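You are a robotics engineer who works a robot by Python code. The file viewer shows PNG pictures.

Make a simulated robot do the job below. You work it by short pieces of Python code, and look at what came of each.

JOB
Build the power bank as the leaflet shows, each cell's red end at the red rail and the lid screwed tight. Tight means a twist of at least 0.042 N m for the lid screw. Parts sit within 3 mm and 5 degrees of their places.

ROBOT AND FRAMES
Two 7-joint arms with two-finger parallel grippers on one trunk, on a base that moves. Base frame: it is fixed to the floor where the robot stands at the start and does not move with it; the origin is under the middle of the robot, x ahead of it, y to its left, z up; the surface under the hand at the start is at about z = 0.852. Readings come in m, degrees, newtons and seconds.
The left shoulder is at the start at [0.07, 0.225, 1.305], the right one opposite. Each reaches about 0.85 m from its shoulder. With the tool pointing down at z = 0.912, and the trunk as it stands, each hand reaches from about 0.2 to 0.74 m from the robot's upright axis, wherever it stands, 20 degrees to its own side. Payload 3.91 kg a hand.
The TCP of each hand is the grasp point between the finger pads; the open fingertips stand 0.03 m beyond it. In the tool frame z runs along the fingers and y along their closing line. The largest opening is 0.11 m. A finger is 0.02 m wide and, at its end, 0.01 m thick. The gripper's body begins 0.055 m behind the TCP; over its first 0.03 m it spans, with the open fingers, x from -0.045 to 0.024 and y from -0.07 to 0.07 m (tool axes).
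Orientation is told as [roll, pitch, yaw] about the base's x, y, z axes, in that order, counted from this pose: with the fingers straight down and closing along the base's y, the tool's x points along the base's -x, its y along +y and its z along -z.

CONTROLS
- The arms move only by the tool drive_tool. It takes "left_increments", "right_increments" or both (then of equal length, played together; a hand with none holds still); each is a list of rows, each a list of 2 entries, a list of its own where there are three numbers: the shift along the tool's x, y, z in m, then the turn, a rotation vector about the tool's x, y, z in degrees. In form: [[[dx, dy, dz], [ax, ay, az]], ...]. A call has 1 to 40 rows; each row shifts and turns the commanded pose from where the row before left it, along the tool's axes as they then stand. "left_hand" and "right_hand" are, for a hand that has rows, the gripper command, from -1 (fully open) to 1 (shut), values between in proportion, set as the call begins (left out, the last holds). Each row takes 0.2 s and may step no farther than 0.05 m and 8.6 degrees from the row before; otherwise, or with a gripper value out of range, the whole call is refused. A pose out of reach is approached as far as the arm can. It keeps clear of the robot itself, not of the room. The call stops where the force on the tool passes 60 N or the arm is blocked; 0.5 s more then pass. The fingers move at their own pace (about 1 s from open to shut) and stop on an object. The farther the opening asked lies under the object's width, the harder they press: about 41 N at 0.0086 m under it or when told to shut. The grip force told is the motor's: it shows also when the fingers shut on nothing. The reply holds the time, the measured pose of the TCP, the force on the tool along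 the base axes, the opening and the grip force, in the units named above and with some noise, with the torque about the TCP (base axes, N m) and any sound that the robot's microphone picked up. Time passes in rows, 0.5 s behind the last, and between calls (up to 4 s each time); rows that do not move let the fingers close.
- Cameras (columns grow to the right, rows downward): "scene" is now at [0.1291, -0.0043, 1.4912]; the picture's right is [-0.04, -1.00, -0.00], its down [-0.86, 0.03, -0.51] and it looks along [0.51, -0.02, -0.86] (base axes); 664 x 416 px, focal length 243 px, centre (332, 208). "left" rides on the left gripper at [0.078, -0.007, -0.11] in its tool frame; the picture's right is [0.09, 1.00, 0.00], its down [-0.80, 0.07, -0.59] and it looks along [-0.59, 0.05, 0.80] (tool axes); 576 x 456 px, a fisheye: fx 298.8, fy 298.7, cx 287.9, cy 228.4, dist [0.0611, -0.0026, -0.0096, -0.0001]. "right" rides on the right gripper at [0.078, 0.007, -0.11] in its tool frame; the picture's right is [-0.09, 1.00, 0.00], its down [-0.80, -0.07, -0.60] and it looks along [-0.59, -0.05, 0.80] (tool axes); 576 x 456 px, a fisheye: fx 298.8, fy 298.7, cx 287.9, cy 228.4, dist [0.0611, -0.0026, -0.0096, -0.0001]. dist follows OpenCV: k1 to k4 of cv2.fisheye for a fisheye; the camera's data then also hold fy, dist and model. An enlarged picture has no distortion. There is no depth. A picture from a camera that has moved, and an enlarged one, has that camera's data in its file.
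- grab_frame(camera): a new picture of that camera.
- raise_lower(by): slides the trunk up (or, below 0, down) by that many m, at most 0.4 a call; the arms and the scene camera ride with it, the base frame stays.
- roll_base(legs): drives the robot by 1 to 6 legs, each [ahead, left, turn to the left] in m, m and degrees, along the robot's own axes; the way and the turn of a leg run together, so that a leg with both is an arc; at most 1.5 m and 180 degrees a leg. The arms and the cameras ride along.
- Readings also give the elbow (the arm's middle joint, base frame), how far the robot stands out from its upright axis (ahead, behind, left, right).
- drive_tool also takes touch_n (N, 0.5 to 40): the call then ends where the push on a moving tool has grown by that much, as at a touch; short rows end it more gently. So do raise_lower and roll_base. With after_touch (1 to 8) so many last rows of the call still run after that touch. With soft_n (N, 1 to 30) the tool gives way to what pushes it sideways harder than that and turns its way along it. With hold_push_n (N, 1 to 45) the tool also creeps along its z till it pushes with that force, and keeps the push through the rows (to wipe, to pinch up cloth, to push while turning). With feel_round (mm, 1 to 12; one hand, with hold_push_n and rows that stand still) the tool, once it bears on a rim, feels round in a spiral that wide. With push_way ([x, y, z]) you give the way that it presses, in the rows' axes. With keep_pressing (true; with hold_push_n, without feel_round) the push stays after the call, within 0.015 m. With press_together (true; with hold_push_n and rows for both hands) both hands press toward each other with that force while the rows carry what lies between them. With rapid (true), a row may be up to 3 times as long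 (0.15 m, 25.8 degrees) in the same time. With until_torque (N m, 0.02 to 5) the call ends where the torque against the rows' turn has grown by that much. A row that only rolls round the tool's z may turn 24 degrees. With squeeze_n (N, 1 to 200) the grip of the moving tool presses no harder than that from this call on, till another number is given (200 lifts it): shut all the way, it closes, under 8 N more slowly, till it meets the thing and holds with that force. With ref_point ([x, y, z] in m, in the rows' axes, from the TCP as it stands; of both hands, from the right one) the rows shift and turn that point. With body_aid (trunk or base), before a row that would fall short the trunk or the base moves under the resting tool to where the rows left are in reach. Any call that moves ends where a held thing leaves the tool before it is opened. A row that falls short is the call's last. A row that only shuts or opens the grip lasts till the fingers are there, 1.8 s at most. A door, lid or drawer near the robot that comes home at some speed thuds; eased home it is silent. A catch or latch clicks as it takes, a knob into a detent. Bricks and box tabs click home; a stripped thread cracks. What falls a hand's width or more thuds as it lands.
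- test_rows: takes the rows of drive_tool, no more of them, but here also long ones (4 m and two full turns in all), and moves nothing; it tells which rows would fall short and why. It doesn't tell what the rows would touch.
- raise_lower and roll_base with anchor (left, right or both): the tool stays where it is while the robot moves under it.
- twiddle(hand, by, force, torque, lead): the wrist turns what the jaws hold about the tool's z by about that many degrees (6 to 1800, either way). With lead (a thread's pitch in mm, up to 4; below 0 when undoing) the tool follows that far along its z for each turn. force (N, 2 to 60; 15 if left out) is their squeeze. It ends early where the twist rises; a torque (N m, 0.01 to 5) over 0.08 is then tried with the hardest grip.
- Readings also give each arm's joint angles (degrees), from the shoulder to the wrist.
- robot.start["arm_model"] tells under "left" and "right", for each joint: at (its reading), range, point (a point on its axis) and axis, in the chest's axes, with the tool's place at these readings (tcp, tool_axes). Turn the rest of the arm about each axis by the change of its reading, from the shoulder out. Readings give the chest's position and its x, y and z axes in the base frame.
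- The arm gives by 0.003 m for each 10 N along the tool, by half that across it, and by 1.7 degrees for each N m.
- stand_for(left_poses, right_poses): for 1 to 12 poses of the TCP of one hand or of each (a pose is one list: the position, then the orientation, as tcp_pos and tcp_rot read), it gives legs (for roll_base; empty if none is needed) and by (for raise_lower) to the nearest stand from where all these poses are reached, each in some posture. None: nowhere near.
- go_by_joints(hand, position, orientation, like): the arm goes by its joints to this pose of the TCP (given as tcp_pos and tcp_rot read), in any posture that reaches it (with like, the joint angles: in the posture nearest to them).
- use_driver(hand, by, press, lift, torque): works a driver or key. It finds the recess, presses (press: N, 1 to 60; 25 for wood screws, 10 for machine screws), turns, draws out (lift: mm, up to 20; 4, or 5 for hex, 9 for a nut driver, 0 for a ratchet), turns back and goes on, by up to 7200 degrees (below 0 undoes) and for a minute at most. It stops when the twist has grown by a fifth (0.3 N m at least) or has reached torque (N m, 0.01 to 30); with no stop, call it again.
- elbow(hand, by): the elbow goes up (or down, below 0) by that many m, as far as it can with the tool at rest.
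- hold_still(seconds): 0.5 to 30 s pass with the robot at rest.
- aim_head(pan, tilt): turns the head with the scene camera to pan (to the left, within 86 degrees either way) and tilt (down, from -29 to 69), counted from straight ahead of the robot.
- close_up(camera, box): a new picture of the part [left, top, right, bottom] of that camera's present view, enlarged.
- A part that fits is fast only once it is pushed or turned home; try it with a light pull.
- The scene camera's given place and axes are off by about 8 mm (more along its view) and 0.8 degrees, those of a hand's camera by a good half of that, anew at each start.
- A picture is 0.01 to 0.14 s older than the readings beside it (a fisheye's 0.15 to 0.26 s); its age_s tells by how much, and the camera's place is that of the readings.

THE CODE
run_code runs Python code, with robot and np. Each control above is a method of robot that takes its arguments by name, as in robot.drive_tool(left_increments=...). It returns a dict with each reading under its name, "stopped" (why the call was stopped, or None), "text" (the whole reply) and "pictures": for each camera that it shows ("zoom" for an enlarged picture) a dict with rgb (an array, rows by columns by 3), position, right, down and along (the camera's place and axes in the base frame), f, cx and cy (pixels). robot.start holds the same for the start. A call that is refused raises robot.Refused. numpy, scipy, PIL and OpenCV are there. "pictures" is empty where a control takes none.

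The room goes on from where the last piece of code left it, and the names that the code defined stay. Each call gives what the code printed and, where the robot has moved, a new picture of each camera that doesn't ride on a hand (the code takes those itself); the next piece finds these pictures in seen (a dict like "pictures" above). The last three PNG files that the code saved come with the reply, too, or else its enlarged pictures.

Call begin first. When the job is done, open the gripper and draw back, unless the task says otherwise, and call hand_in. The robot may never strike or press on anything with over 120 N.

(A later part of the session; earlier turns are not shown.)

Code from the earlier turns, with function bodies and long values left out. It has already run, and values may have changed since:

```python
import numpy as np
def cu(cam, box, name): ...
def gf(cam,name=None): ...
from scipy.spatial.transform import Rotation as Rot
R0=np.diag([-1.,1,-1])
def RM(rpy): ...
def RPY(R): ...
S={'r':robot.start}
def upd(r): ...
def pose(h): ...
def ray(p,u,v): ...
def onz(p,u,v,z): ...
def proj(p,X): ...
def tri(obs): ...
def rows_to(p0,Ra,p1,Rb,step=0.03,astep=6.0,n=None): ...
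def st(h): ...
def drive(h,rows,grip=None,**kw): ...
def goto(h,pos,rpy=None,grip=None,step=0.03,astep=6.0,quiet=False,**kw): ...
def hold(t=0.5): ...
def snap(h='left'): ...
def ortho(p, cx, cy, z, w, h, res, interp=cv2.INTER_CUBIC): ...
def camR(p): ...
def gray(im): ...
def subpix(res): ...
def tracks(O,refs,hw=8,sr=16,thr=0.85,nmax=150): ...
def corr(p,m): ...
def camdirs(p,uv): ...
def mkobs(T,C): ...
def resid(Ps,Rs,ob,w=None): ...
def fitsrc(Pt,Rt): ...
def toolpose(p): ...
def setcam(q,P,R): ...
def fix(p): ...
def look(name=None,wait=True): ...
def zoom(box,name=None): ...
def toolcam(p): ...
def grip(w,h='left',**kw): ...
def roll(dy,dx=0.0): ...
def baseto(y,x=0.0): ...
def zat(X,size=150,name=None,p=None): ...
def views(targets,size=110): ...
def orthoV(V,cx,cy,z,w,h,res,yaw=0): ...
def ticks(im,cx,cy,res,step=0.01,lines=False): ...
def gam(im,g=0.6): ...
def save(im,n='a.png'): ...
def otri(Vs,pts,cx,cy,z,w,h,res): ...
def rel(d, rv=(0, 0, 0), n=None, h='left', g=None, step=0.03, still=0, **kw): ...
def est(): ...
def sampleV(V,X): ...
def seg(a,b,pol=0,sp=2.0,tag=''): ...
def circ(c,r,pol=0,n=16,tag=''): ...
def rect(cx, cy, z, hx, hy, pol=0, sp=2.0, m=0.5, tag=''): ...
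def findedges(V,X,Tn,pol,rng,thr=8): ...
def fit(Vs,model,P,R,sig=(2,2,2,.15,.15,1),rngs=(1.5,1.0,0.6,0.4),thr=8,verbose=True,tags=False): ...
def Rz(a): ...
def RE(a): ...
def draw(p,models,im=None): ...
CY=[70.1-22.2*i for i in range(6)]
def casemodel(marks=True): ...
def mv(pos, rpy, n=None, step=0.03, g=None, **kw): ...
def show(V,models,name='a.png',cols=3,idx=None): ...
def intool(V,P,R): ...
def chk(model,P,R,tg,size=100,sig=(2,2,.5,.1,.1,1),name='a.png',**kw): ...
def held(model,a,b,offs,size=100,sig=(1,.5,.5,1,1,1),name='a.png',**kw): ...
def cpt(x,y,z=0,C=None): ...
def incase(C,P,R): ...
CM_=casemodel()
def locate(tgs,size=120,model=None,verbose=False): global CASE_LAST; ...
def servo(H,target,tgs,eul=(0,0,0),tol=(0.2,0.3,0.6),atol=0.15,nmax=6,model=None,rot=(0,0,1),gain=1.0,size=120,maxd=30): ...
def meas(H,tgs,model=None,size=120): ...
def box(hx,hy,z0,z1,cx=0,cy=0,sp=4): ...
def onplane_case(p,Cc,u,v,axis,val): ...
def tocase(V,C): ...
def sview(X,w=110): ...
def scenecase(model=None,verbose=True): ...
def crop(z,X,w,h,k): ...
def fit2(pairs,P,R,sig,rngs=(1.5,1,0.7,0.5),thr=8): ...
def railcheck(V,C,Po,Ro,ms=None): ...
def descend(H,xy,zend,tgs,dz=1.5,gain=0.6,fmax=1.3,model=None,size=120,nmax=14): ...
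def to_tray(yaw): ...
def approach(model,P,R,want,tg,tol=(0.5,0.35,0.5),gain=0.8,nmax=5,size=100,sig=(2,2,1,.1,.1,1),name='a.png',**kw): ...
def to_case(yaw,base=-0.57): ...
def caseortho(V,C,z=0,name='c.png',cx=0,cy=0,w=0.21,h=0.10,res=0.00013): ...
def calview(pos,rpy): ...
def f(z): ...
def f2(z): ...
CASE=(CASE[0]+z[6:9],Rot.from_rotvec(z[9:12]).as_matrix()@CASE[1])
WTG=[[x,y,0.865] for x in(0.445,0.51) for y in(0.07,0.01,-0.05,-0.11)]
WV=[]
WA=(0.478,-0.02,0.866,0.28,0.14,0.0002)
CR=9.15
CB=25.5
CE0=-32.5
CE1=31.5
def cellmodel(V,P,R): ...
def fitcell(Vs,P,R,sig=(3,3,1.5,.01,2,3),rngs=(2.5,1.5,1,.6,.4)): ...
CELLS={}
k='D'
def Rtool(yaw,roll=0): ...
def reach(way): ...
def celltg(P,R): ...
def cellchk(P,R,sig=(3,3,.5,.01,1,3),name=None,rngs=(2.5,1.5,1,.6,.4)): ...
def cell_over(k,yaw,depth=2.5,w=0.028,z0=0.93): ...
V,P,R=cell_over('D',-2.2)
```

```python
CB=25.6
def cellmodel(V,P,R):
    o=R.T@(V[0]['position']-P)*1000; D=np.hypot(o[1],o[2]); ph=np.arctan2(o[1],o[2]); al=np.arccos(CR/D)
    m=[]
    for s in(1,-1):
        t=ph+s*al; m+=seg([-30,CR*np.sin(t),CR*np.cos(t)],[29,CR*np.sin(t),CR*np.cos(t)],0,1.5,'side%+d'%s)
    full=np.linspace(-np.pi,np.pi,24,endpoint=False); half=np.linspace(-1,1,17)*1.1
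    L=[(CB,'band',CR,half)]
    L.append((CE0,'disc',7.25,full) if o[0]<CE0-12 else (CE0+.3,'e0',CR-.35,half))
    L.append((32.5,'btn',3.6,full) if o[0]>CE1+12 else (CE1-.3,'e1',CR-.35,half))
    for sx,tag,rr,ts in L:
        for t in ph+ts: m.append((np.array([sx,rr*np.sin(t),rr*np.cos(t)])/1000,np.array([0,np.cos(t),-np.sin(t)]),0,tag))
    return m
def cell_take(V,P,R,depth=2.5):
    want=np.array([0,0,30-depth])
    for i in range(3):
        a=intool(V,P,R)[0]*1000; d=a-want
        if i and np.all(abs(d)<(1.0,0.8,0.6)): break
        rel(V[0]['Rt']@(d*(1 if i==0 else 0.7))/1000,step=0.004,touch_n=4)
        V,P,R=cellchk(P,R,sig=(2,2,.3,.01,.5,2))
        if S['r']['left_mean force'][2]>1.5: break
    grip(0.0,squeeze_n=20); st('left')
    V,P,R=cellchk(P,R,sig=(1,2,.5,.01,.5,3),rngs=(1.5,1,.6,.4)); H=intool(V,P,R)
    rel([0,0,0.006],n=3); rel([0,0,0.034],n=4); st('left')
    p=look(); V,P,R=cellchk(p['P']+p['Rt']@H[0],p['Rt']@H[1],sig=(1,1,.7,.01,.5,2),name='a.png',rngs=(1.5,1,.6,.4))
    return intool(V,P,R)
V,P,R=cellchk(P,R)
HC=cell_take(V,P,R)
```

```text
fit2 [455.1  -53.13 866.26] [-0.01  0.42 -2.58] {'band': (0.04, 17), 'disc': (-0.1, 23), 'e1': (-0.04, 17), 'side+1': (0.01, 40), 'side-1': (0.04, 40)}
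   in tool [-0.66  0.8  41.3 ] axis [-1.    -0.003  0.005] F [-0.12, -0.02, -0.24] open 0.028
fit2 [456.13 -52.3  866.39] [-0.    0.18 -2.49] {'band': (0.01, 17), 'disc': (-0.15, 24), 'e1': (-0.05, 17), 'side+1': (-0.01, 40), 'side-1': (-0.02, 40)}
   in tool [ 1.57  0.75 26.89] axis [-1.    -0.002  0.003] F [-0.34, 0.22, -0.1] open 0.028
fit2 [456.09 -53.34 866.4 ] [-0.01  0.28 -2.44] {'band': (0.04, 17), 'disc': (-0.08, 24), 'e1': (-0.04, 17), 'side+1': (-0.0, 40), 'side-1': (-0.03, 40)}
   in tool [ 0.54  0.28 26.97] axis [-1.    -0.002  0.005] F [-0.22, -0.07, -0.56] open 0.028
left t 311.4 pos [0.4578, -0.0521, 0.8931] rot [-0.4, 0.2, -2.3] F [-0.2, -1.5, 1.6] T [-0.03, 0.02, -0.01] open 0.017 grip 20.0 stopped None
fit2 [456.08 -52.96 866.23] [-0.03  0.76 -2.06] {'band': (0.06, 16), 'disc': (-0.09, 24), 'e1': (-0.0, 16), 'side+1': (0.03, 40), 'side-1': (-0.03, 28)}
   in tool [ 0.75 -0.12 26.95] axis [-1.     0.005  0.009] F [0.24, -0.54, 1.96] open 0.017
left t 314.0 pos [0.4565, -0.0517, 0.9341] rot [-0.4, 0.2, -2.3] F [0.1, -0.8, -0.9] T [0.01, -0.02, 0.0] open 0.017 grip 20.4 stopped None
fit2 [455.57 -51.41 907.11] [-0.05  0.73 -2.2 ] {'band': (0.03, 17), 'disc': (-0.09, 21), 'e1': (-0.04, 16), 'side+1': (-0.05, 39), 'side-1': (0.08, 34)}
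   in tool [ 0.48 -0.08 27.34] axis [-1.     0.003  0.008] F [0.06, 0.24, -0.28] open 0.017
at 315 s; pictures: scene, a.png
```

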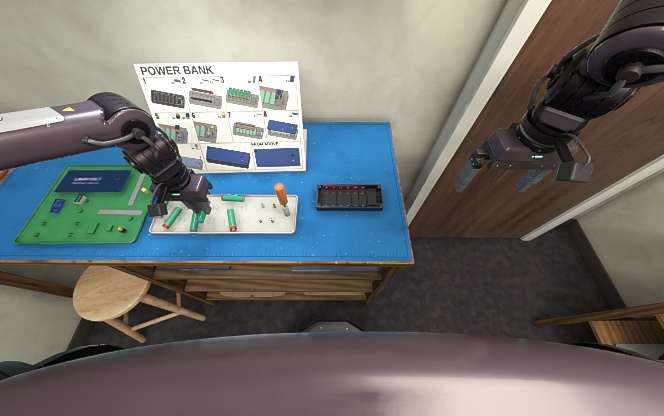

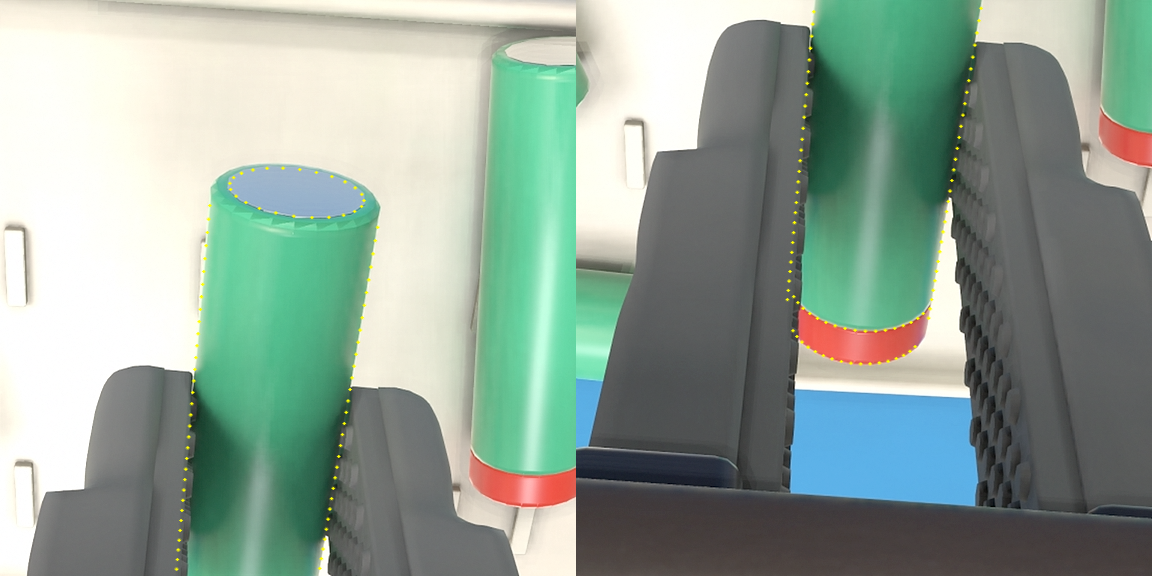

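```python
def tool_for(H,target,eul,C=None):
    C=CASE if C is None else C
    Ro=C[1]@RE(eul); Rt=Ro@H[1].T
    return cpt(*target,C)-Rt@H[0],Rt
def cellH(H):
    # fix the cell's free spin: its z points back along the tool
    x=H[1][:,0]; zz_=np.array([0,0,-1.]); zz_=zz_-x*(x@zz_); zz_/=np.linalg.norm(zz_); return H[0],np.stack([x,np.cross(zz_,x),zz_],1)
HC=cellH(HC)
p=look(wait=False); mv([0.50,p['P'][1],1.09],[0,0,0]); baseto(-0.52)
mv([0.53,-0.40,1.09],[0,0,0])
Pt,Rt=tool_for(HC,(0,CY[0],16),(0,0,0)); mv(Pt+[0,-0.01,0.06],Rt); mv(Pt,Rt,step=0.012)
def TGc(i): 
    y=CY[i]; s=-1 if i<3 else 1
    return [(-22,y,-5),(22,y,-5),(-22,y+s*45,-5),(22,y+s*45,-5),(-22,y+s*90,-5),(22,y+s*90,-5)]
V,C,Po,Ro=servo(HC,(0,CY[0],12),TGc(0),rot=(0,1,1),gain=0.7,tol=(0.4,0.5,1.5),atol=0.4,nmax=3)
P2,R2=fitcell([V],Po,Ro,(1,1,1,.01,.5,1),(1.5,1,.6,.4)); print(incase(C,P2,R2))
show(V,[(CM_,*C),(cellmodel(V,Po,Ro),Po,Ro)],idx=[1,2,3])
```

```text
base [0.0043, -0.5185, 0.3] None
0 obj [-0.08 69.59 14.85] [ 0.1  -0.18  0.01] case dev [ 1.4 -0.4 -0.5] F [-0.32, 0.11, -0.69]
1 obj [-0.11 69.86 12.81] [ 0.06 -0.23 -0.  ] case dev [ 0.8 -0.5  0.2] F [-0.2, -0.02, -0.38]
fit2 [ 527.74 -375.83  887.59] [-0.09 -0.25  0.29] {'band': (0.04, 17), 'disc': (-0.1, 23), 'e1': (-0.04, 17), 'side+1': (0.0, 39), 'side-1': (-0.01, 32)}
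(array([-0.39, 69.82, 13.17]), array([ 0.06, -0.23,  0.13]))
at 325 s; pictures: scene, a.png
```

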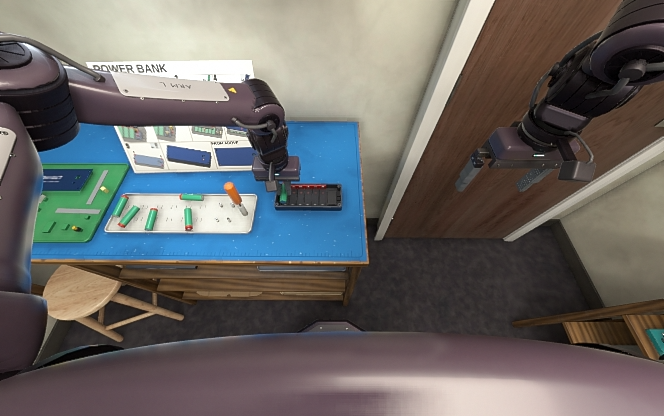

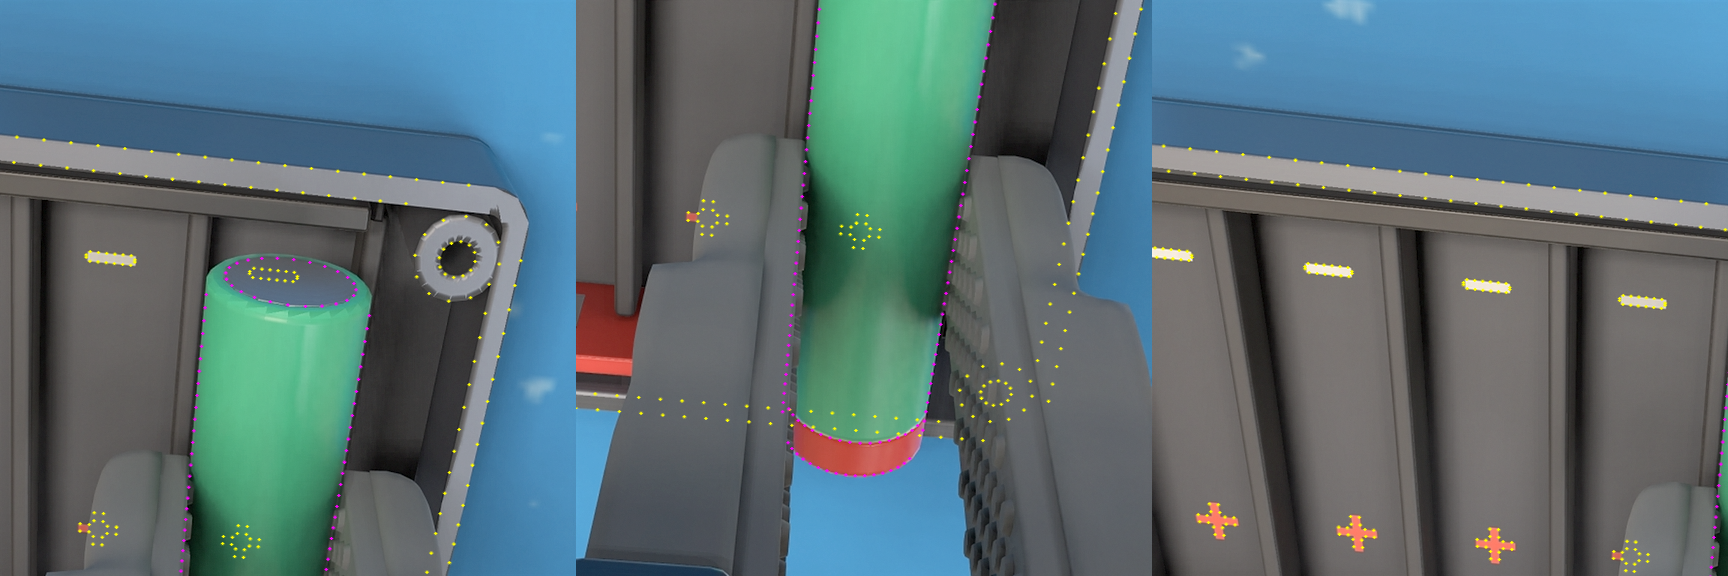

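```python
V,C,Po,Ro=descend(HC,(0.1,CY[0]),-8.6,TGc(0),dz=2.5,gain=0.5)
show(V,[(CM_,*C),(cellmodel(V,Po,Ro),Po,Ro)],idx=[1,2,3])
```

```text
0 obj [-0.04 69.88 12.84] [ 0.06 -0.23  0.02] case dev [ 0.7 -0.5  0.2] F [0.37, -0.35, -0.48]
1 obj [-0.91 70.12 11.04] [ 0.1  -0.23  0.01] case dev [ 1.8 -0.8 -0.4] F [-0.3, 0.01, -0.67]
2 obj [-1.45 70.3   8.34] [ 0.09 -0.2   0.02] case dev [ 1.1 -0.9 -0.4] F [0.25, -0.08, -0.73]
3 obj [-1.23 69.56  5.39] [ 0.06 -0.19  0.01] case dev [ 1.3 -0.5 -0.1] F [-0.16, -0.55, -0.43]
4 obj [-2.17 67.97  8.22] [ 0.01 -0.3   0.08] case dev [ 3.7  0.8 -4.9] F [0.31, 0.01, -0.28]
5 obj [ 0.59 69.9   0.94] [ 0.06 -0.19  0.01] case dev [ 1.  -0.9  0.4] F [0.18, -0.26, -0.7]
6 obj [ 0.77 70.07 -1.95] [ 0.07 -0.2  -0.01] case dev [ 0.6 -0.4  0.3] F [-0.09, -0.18, -0.35]
7 obj [-0.08 69.3  -4.68] [ 0.12 -0.19  0.03] case dev [ 1.4 -1.   0.4] F [-0.08, -0.01, -0.24]
8 obj [ 0.29 70.83 -6.99] [ 0.08 -0.2   0.02] case dev [ 0.9 -1.4  0.2] F [-0.22, 0.14, -0.82]
9 obj [ 0.56 70.07 -8.42] [ 0.05 -0.17  0.  ] case dev [ 0.6 -0.5  0.8] F [-0.66, -0.22, 1.55]
at 335 s; pictures: scene, a.png
```

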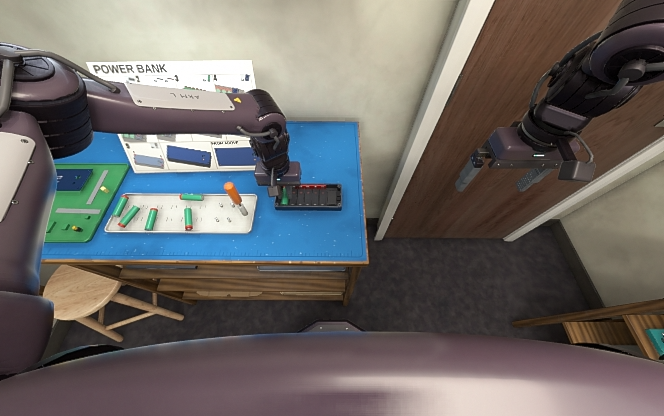

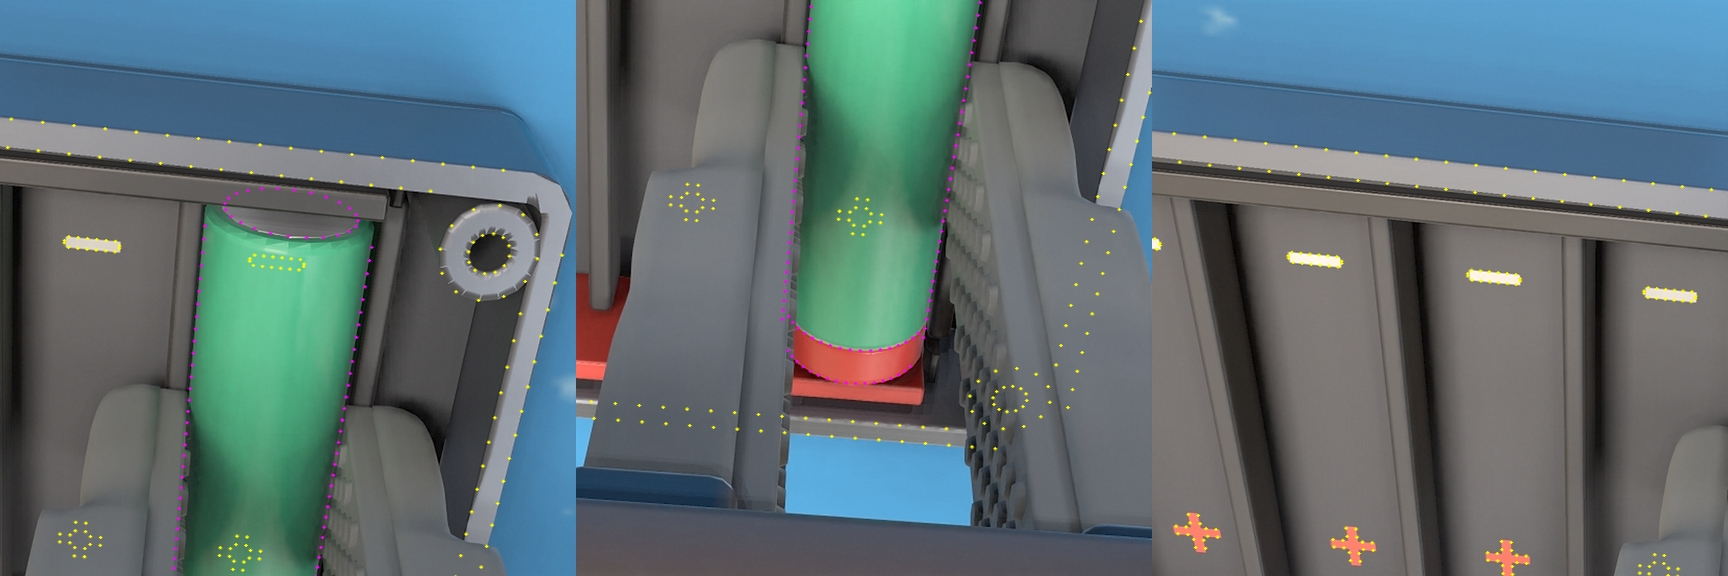

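```python
def inl(V,model,C):
    X=C[0]+np.array([m[0] for m in model])@C[1].T; n,off,ok=findedges(V,X,np.array([m[1] for m in model])@C[1].T,np.array([m[2] for m in model]),0.0004)
    return int((ok&(abs(off)<0.00013)).sum())
def locate(tgs,size=120,model=None,verbose=False):
    global CASE,CASE_LAST
    model=CM_ if model is None else model
    V=views([cpt(*t) for t in tgs],size); cand=[]
    for d,rg in(([0,0,0],(1.2,1,.6,.4)),([0,0,0],(2.5,1.5,1,.6,.4)),([1.2,0,0],(1.2,1,.6,.4)),([-1.2,0,0],(1.2,1,.6,.4)),([0,1.2,0],(1.2,1,.6,.4)),([0,-1.2,0],(1.2,1,.6,.4))):
        C=fit([V],model,CASE[0]+np.array(d)/1000,CASE[1],sig=(1.5,1.5,.8,.15,.15,.5),rngs=rg,verbose=False); cand.append((inl(V,model,C),C))
    k,C=max(cand,key=lambda t:t[0]); CASE_LAST=C; S['inl']=k
    if verbose: print('case',(C[0]*1000).round(2),Rot.from_matrix(C[1]).as_euler('xyz',degrees=True).round(2),'inliers',k)
    if k>80:
        CASE=(CASE[0]+0.25*(C[0]-CASE[0]),Rot.from_rotvec(0.25*Rot.from_matrix(C[1]@CASE[1].T).as_rotvec()).as_matrix()@CASE[1])
    else: print('few inliers',k)
    return V,C
def cell_release(i,w=0.022):
    rel([0,0,0.0004]); grip(w); st('left')
    p=look(wait=False); rel(-p['Rt'][:,2]*0.03,n=6)
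    V,C=locate(TGc(i),verbose=True)
    P2,R2=fitcell([V],cpt(0,CY[i],-11.6,C),C[1],(1,1,1.5,.01,1,1),(1.5,1,.6,.4)); print('seat',incase(C,P2,R2))
    show(V,[(CM_,*C),(cellmodel(V,P2,R2),P2,R2)],idx=[1,2,3])
cell_release(0)
```

```text
left t 336.4 pos [0.5299, -0.3752, 0.8927] rot [-0.1, -0.5, 0.0] F [0.1, 0.5, 1.2] T [-0.01, 0.05, 0.01] open 0.022 grip 0.1 stopped None
case [ 528.7  -446.06  875.26] [-0.18 -0.    0.12] inliers 293
fit2 [ 529.09 -376.04  864.91] [-0.18 -0.77  0.16] {'band': (0.04, 17), 'disc': (0.01, 11), 'e1': (-0.08, 17), 'side+1': (-0.01, 40), 'side-1': (0.01, 40)}
seat (array([  0.54,  70.05, -10.13]), array([-0.  , -0.77,  0.04]))
at 338 s; pictures: scene, a.png
```

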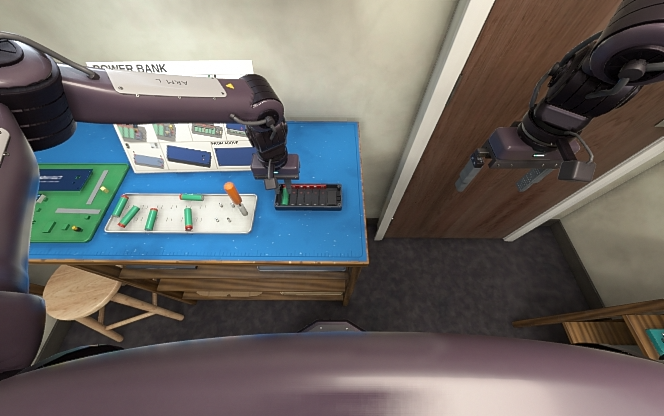

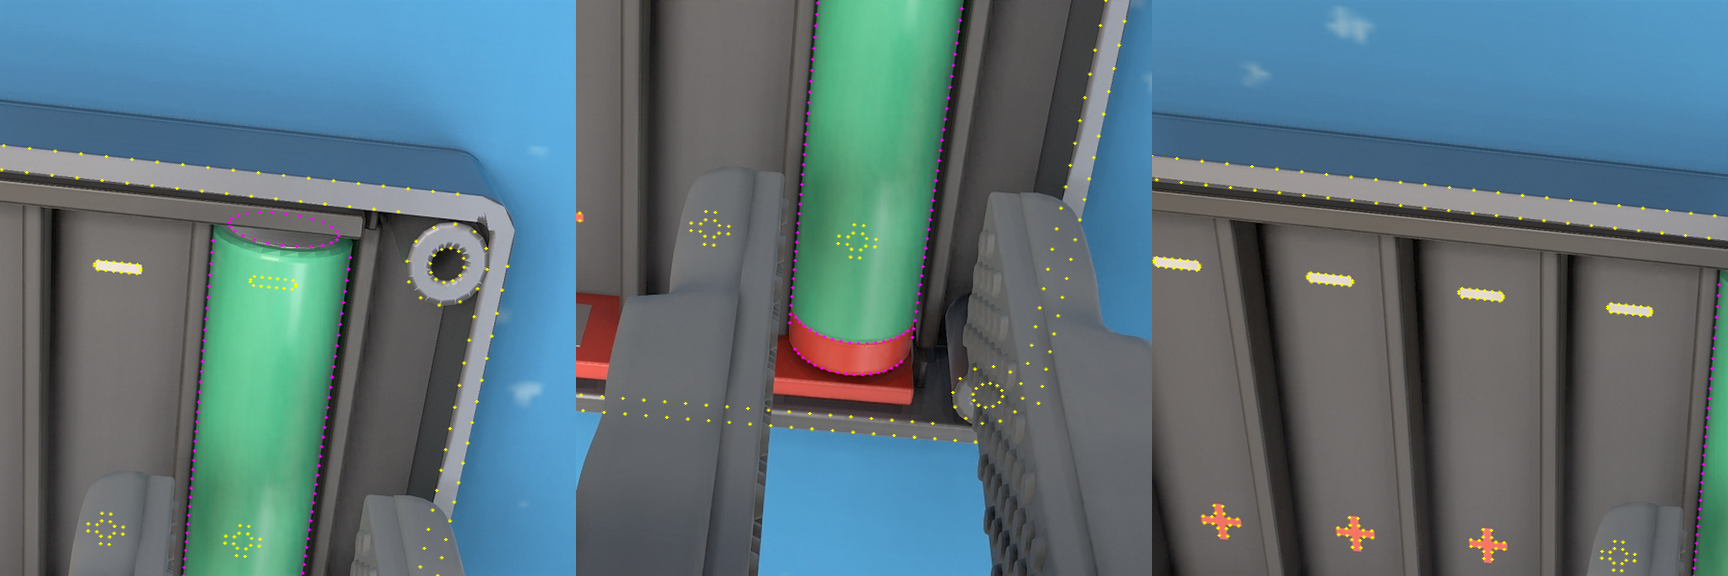

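```python
HTIP=(np.array([0,0,0.03]),R0.copy())
def press(x,y,ztop,tgs,f=4.0,yaw=0,start=4,lift=12,model=None,maxd=6):
    Pt=cpt(x,y,ztop+start+30); mv(Pt,CASE[1]@RM([0,0,yaw]),step=0.01)
    V,C=locate(tgs,model=model); p=V[0]; a=incase(C,p['P']+p['Rt']@HTIP[0],p['Rt'])[0]
    d=np.array([x,y,ztop+1.0])-a; rel(C[1]@d/1000,step=0.002,touch_n=3)
    for i in range(10):
        hold(0.5); F=S['r']['left_mean force'][2]
        if F>f*0.75: break
        rel([0,0,-0.001 if F<0.8 else -0.0008])
        if i>maxd: break
    V,C=locate(tgs,model=model); p=V[0]; a=incase(C,p['P']+p['Rt']@HTIP[0],p['Rt'])[0]
    print('pressed at',a,'F',S['r']['left_mean force'])
    rel([0,0,lift/1000],n=3); return a
grip(0.0,squeeze_n=10)
press(0,CY[0],-2.5,TGc(0));
```

```text
STOPPED: stopped in row 3 (left hand): the force on the tool changed by as much as was asked; the commanded pose now lies on the row's line, as far along as the tool got
  >> heard: snap
pressed at [ 0.97 69.55 -2.  ] F [-0.81, 0.88, 3.76]
at 346 s; pictures: scene, 1328_zoom.png, 1329_zoom.png, 1330_zoom.png
```

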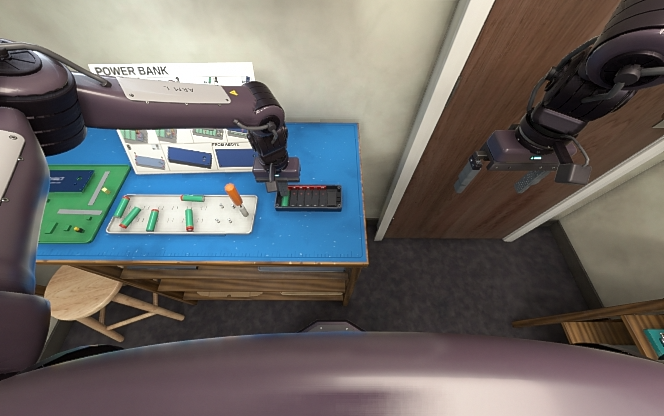

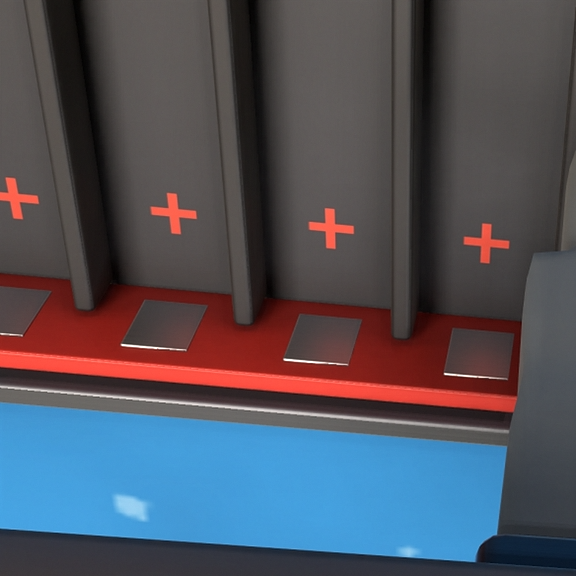

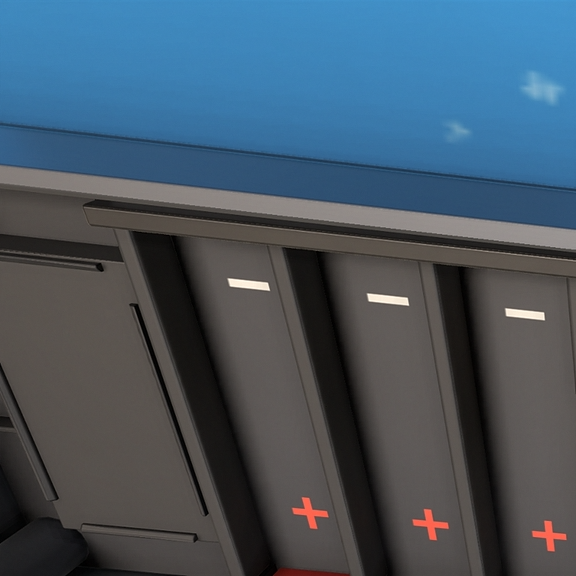

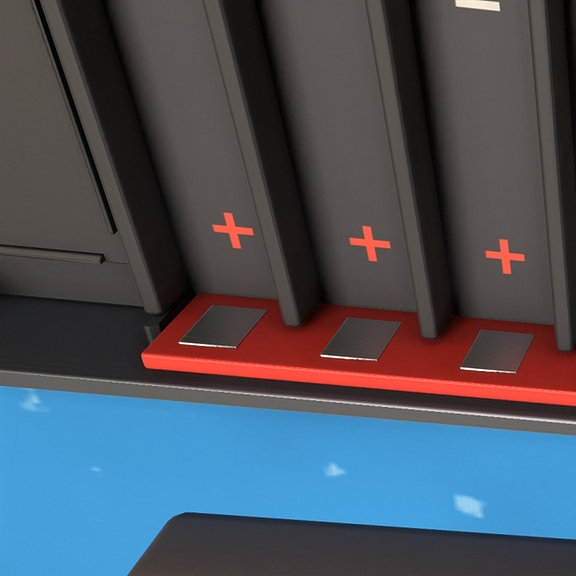

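```python
TGm=[(-22,60,-5),(22,60,-5),(-22,10,-5),(22,10,-5),(-22,-40,-5),(22,-40,-5)]
def press(x,y,ztop,tgs,f=4.0,yaw=0,start=7,lift=12,model=None,tol=0.5,nstep=9):
    Pt=cpt(x,y,ztop+start+30); mv(Pt,CASE[1]@RM([0,0,yaw]),step=0.01)
    V,C,Po,Ro=descend(HTIP,(x,y),ztop+3.2,tgs,dz=1.5,gain=0.6,model=model)
    for i in range(nstep):
        rel([0,0,-0.001]); hold(0.5); F=S['r']['left_mean force'][2]; print('   z',S['r']['left_tcp_pos'][2],'F',S['r']['left_mean force'])
        if F>f: break
    V,C=locate(tgs,model=model); p=V[0]; a=incase(C,p['P']+p['Rt']@HTIP[0],p['Rt'])[0]
    print('pressed at',a,'F',S['r']['left_mean force']); show(V,[(CM_,*C)],idx=[3,4])
    rel([0,0,lift/1000],n=3); return a
_hold=hold
def hold(t=0.5):
    r=upd(robot.hold_still(seconds=t))
    for l in r['text'].split('\n'):
        if 'heard' in l: print('  >>',l)
    return r
press(26.8,14.7,-2.5,TGm,f=6,nstep=11);
```

```text
0 obj [27.21 13.71  5.41] [0.18 0.2  0.24] case dev [-0.5 -0.1 -0.3] F [0.09, -0.05, 0.25]
1 obj [26.78 15.44  3.84] [0.19 0.13 0.17] case dev [-0.3  0.   0.5] F [-0.23, -0.05, 0.19]
2 obj [26.97 15.4   1.98] [0.17 0.12 0.12] case dev [-0.2  0.1  0.3] F [0.06, 0.09, -0.36]
3 obj [27.33 15.43  1.25] [0.15 0.16 0.14] case dev [-0.   0.1  0.1] F [-0.28, 0.19, 0.23]
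4 obj [26.5  14.24  0.4 ] [0.13 0.18 0.15] case dev [-0.2 -0.  -0.4] F [0.26, 0.29, -0.29]
   z 0.905 F [0.05, 0.22, 0.16]
   z 0.9023 F [-0.08, -0.24, -0.32]
   z 0.9032 F [0.2, 0.16, 2.02]
   z 0.9032 F [-0.86, 0.16, 3.99]
   z 0.9032 F [-1.62, 0.33, 6.39]
pressed at [26.49 13.95 -2.15] F [-2.03, 0.39, 6.34]
at 358 s; pictures: scene, a.png
```

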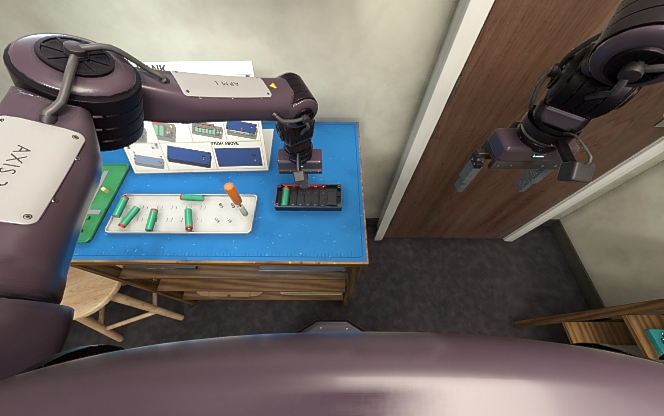

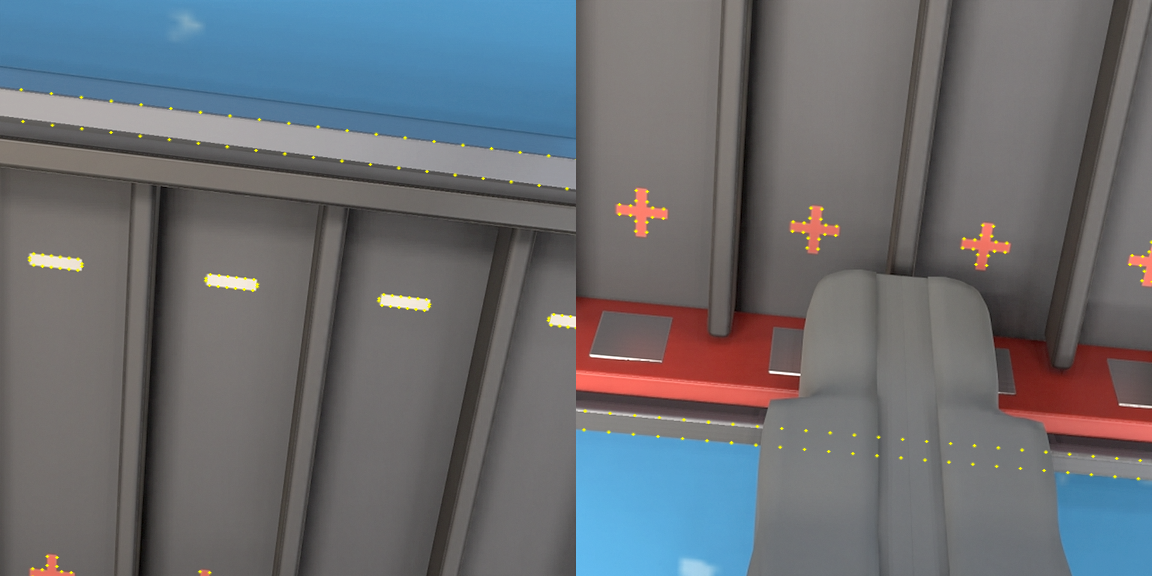

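```python
press(-26.8,14.7,-2.5,TGm,f=10,nstep=13);
```

```text
0 obj [-27.31  15.35   4.05] [-0.31  0.2   0.17] case dev [0.4 0.8 0.1] F [0.22, -0.29, -0.41]
1 obj [-27.23  14.42   2.26] [-0.26  0.2   0.18] case dev [ 0.2 -0.1  0.1] F [-0.29, 0.08, -0.4]
2 obj [-26.92  14.98   0.33] [-0.25  0.23  0.21] case dev [ 0.6  0.  -0.3] F [-0.49, 0.27, 0.13]
   z 0.9033 F [0.25, 0.42, 0.14]
   z 0.9026 F [0.04, 0.06, 0.43]
   z 0.9024 F [0.41, 0.1, 2.23]
   z 0.9023 F [1.3, -0.12, 4.51]
   z 0.9023 F [1.2, 0.14, 6.03]
   z 0.9022 F [0.06, 1.91, 8.89]
   z 0.9022 F [0.54, 1.13, 8.96]
   z 0.9024 F [0.32, 0.7, 10.5]
pressed at [-26.71  14.75  -2.15] F [0.53, 0.27, 11.1]
at 372 s; pictures: scene, a.png
```

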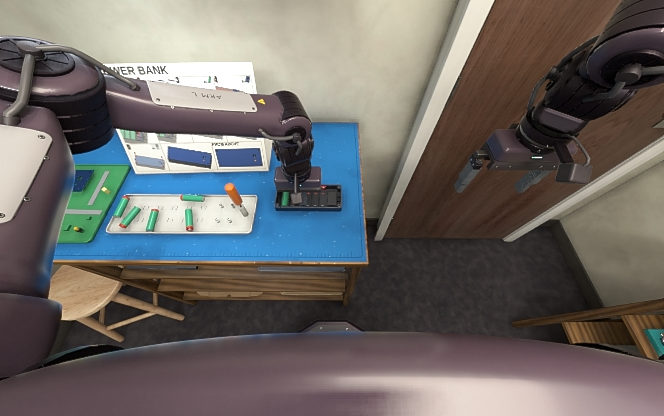

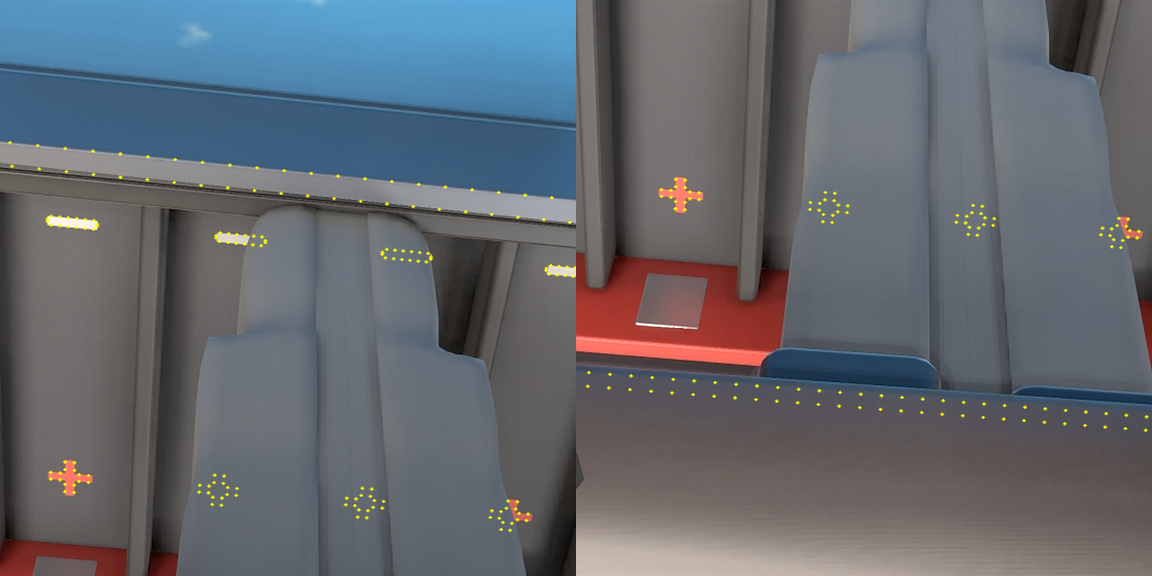

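```python
def up(z):
    p=look(wait=False); mv([p['P'][0],p['P'][1],z],p['Rt'])
def to_cells(y=-0.06):
    up(0.97); mv([0.53,-0.42,1.09],[0,0,0]); mv([0.50,y,1.09],[0,0,0])
to_cells()
V,P,R=cell_over('C',6.7)
HC=cellH(cell_take(V,P,R)); print(S['r']['left_joint angles'])
```

```text
fit2 [448.4  -11.45 865.93] [-0.17 -1.47  6.55] {'band': (0.02, 17), 'disc': (-0.08, 23), 'e1': (-0.05, 17), 'side+1': (-0.06, 39), 'side-1': (0.13, 40)}
   in tool [-0.69 -1.25 65.63] axis [-1.    -0.003 -0.026] F [0.04, -0.41, -0.22] open 0.0281
fit2 [450.74 -11.54 865.58] [-0.21 -1.81  6.42] {'band': (0.02, 17), 'disc': (-0.04, 18), 'e1': (-0.04, 17), 'side+1': (-0.06, 40), 'side-1': (0.13, 40)}
   in tool [-0.55  0.01 40.43] axis [-1.    -0.005 -0.009] F [0.06, -0.34, -0.48] open 0.0281
fit2 [450.81 -10.89 865.6 ] [-0.26 -2.22  6.39] {'band': (0.01, 17), 'disc': (0.03, 21), 'e1': (-0.05, 17), 'side+1': (-0.02, 40), 'side-1': (0.04, 40)}
   in tool [-1.45 -0.43 27.19] axis [-1.    -0.006 -0.015] F [-0.03, -0.21, -0.08] open 0.0281
fit2 [449.4  -11.92 865.48] [-0.23 -1.97  6.21] {'band': (0.03, 17), 'disc': (-0.22, 22), 'e1': (-0.01, 17), 'side+1': (-0.01, 40), 'side-1': (0.13, 40)}
   in tool [ 0.59 -0.79 25.96] axis [-1.    -0.008 -0.013] F [0.19, 0.09, -0.24] open 0.0281
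fit2 [450.4  -10.56 865.42] [-0.24 -2.07  6.3 ] {'band': (0.01, 17), 'disc': (-0.05, 21), 'e1': (-0.04, 17), 'side+1': (-0.04, 40), 'side-1': (0.08, 40)}
   in tool [-0.17  0.65 27.7 ] axis [-1.    -0.008 -0.014] F [-0.28, -0.06, -0.04] open 0.0281
left t 389.6 pos [0.4487, -0.0104, 0.8929] rot [-0.1, -1.5, 6.7] F [-0.1, 0.7, 0.7] T [0.04, 0.02, -0.01] open 0.0169 grip 19.8 stopped None
fit2 [450.58 -10.42 865.4 ] [-0.24 -2.08  6.59] {'band': (0.03, 16), 'disc': (-0.14, 22), 'e1': (-0.02, 16), 'side+1': (-0.01, 39), 'side-1': (0.01, 32)}
   in tool [-0.8   0.06 27.51] axis [-1.    -0.003 -0.011] F [-0.24, 0.73, 0.75] open 0.0169
left t 392.2 pos [0.4502, -0.0133, 0.9325] rot [-0.1, -1.5, 6.6] F [0.1, 0.5, 0.0] T [0.01, -0.02, 0.01] open 0.0169 grip 19.6 stopped None
fit2 [451.21 -12.91 904.95] [-0.35 -2.11  6.58] {'band': (0.02, 16), 'disc': (-0.05, 17), 'e1': (-0.03, 16), 'side+1': (-0.0, 34), 'side-1': (0.01, 35)}
   in tool [-0.85  0.02 27.56] axis [-1.    -0.003 -0.01 ] F [-0.12, 0.07, -0.47] open 0.0169
[101.3, 72.6, -125.3, 82.1, -64.4, 6.2, 106.4]
at 393 s; pictures: scene, a.png
```

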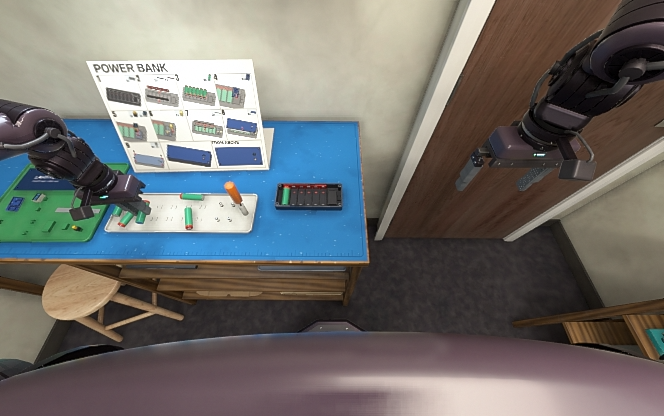

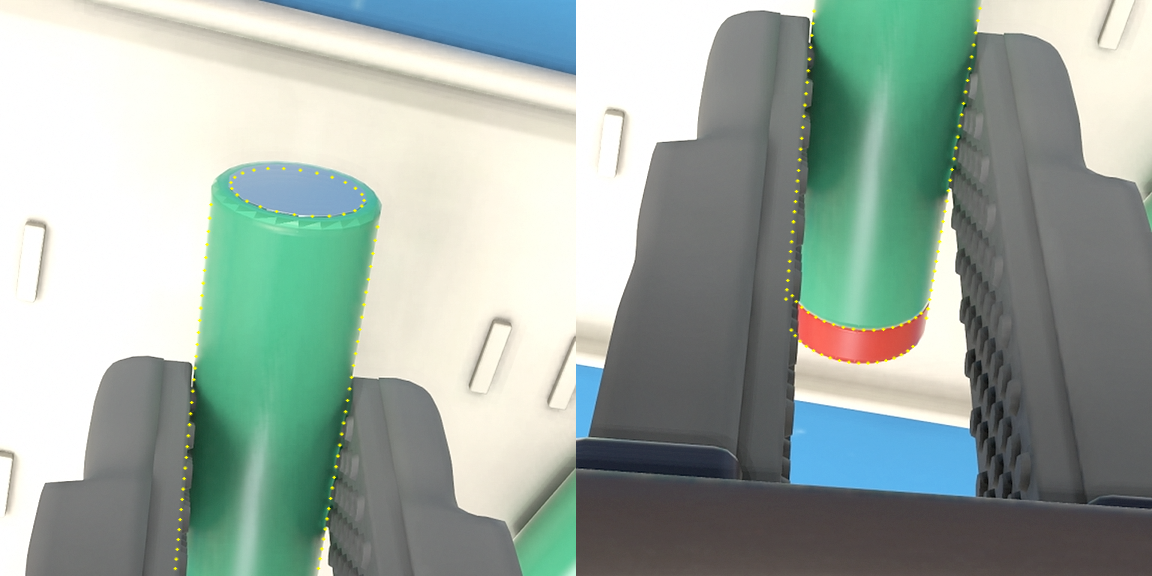

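```python
def cell_place(H,i,roll=16,zend=-4.4):
    p=look(wait=False); mv([0.50,p['P'][1],1.09],p['Rt'])
    Pt,Rt=tool_for(H,(0,CY[i],15),(roll,0,0))
    mv([0.53,-0.42,1.09],tool_for(H,(0,CY[i],15),(0,0,0))[1])
    t=reach([(Pt+[0,-0.015,0.06],Rt),(Pt-[0,0,0.022],Rt)])
    if 'every row' not in t: print(t); return
    mv(Pt+[0,-0.015,0.06],Rt); mv(Pt,Rt,step=0.012)
    V,C,Po,Ro=servo(H,(0,CY[i],12),TGc(i),eul=(roll,0,0),rot=(0,1,1),gain=0.7,tol=(0.5,0.6,2.5),atol=0.5,nmax=3)
    P2,R2=fitcell([V],Po,Ro,(1,1,1,.01,.5,1),(1.5,1,.6,.4)); print('refit',incase(C,P2,R2))
    V,C,Po,Ro=descend(H,(0.1,CY[i]),zend,TGc(i),dz=2.2,gain=0.55,fmax=0.6)
    show(V,[(CM_,*C),(cellmodel(V,Po,Ro),Po,Ro)],idx=[1,2,3])
cell_place(HC,1)
```

```text
0 obj [-0.35 50.93 14.75] [16.33 -0.24  0.05] case dev [0.3 0.  0.1] F [0.12, 0.16, -0.37]
1 obj [-0.68 49.42 12.59] [16.36 -0.23  0.05] case dev [ 0.2 -0.3 -0.4] F [-0.09, -0.12, -0.64]
2 obj [-0.23 48.3  12.68] [16.32 -0.23  0.04] case dev [-0.2  0.3  0. ] F [0.0, -0.04, -0.48]
fit2 [ 527.96 -396.56  887.25] [16.25 -0.14  0.61] {'band': (0.04, 17), 'disc': (-0.15, 22), 'e1': (-0.01, 17), 'side+1': (0.02, 40), 'side-1': (-0.05, 30)}
refit (array([-0.24, 48.25, 12.81]), array([16.32, -0.03,  0.42]))
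0 obj [-0.31 48.34 12.63] [16.32 -0.22  0.03] case dev [-0.1  0.2  0.1] F [-0.27, 0.07, -0.59]
1 obj [-0.09 47.32 10.92] [16.31 -0.19  0.05] case dev [-0.2 -0.   0.1] F [0.0, -0.1, -0.39]
2 obj [-0.18 47.26  8.54] [16.29 -0.19  0.04] case dev [ 0.1 -0.7 -0.1] F [0.22, -0.42, -0.78]
3 obj [ 0.34 47.35  7.28] [16.3  -0.2   0.03] case dev [ 0.2 -0.4  0.1] F [0.01, -0.34, -0.58]
4 obj [-0.4  48.33  4.28] [16.33 -0.23  0.05] case dev [-0.1  0.3 -0.1] F [0.29, 0.06, -0.63]
5 obj [ 0.07 47.88  1.98] [16.27 -0.14  0.02] case dev [ 0.5 -0.3  0.3] F [0.12, 0.03, -0.31]
6 obj [ 0.38 46.75  0.04] [16.33 -0.19  0.04] case dev [ 0.3 -0.1  0. ] F [0.27, -0.25, -0.62]
7 obj [ 0.11 47.74 -2.1 ] [16.34 -0.16  0.06] case dev [-0.3 -0.1 -0.4] F [-0.5, 0.12, -0.46]
8 obj [ 0.59 47.68 -3.99] [16.33 -0.15  0.03] case dev [-0.4 -0.5  0.4] F [0.02, -0.24, -0.39]
9 obj [-0.19 47.74 -4.77] [16.31 -0.11  0.07] case dev [ 0.4 -0.5  0.3] F [0.26, 0.46, -0.68]
at 415 s; pictures: scene, a.png
```

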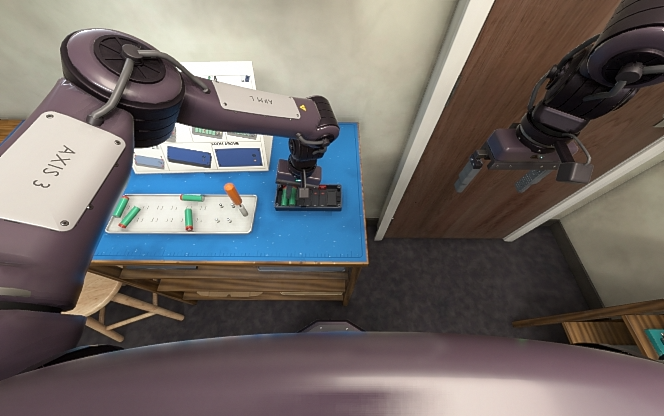

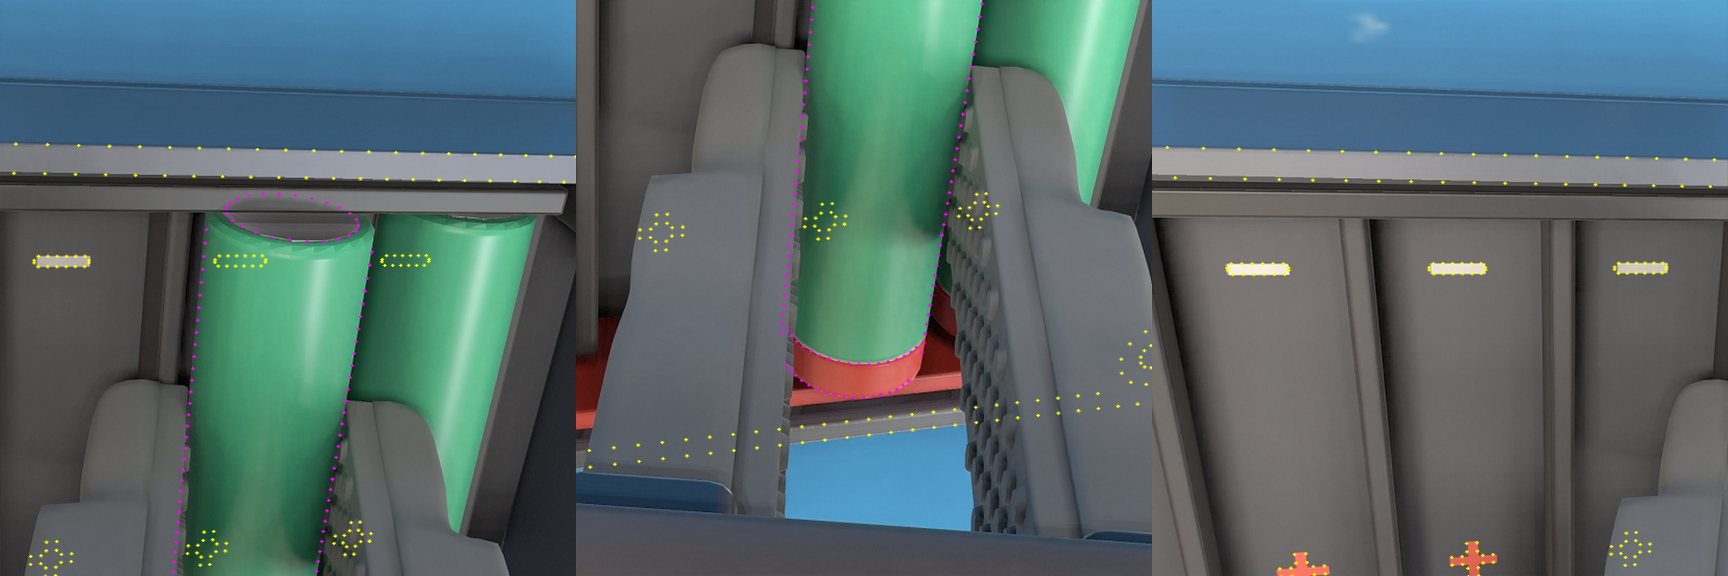

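```python
def press(x,y,ztop,tgs,f=4.0,yaw=0,start=8,lift=12,model=None,nstep=11,quiet=True):
    Pt=cpt(x,y,ztop+start+30); mv(Pt,CASE[1]@RM([0,0,yaw]),step=0.01)
    V,C,Po,Ro=descend(HTIP,(x,y),ztop+4.2,tgs,dz=2,gain=0.6,model=model); log=[]
    for i in range(nstep):
        rel([0,0,-0.001]); hold(0.5); F=S['r']['left_mean force'][2]; log.append((round(S['r']['left_tcp_pos'][2]*1000,1),F))
        if F>f: break
    print(log)
    V,C=locate(tgs,model=model); p=V[0]; a=incase(C,p['P']+p['Rt']@HTIP[0],p['Rt'])[0]
    print('pressed at',a,'F',S['r']['left_mean force'])
    rel([0,0,lift/1000],n=3); return a
def cell_finish(i):
    cell_release(i,0.023); grip(0.0,squeeze_n=10); press(0,CY[i],-2.0,TGc(i),f=5.5)
cell_finish(1)
```

```text
left t 415.8 pos [0.5277, -0.4065, 0.896] rot [16.3, 0.2, 0.6] F [-0.6, -0.4, 0.5] T [-0.01, 0.01, 0.03] open 0.023 grip 0.1 stopped None
case [ 528.66 -445.72  875.12] [-0.06 -0.13  0.21] inliers 241
fit2 [ 527.16 -398.71  865.16] [-0.06 -0.76  0.04] {'band': (0.04, 17), 'disc': (-0.1, 14), 'e1': (-0.07, 17), 'side+1': (0.02, 40), 'side-1': (-0.05, 29)}
seat (array([-1.36, 47.02, -9.92]), array([-0.  , -0.63, -0.16]))
0 obj [ 0.94 50.06  6.42] [-0.03 -0.5  -0.03] case dev [-0.1  0.7 -0.3] F [0.05, -0.14, 0.47]
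1 obj [-0.33 48.2   4.61] [-0.02 -0.5  -0.01] case dev [-0.1 -0.  -0.2] F [0.11, 0.11, -0.13]
2 obj [ 0.13 47.56  3.29] [-0.04 -0.51 -0.02] case dev [-0.3 -0.4 -0.4] F [-0.02, 0.26, 0.02]
3 obj [-0.53 47.95  1.85] [-0.05 -0.48 -0.01] case dev [-0.2 -0.1  0.7] F [-0.21, 0.08, 0.05]
  >> heard: snap
[(906.0, 0.27), (903.5, -0.08), (901.9, -0.12), (901.7, 1.41), (901.6, 3.75), (901.5, 6.09)]
pressed at [-0.48 47.8  -2.16] F [-0.52, 0.23, 5.86]
at 432 s; pictures: scene, a.png
```

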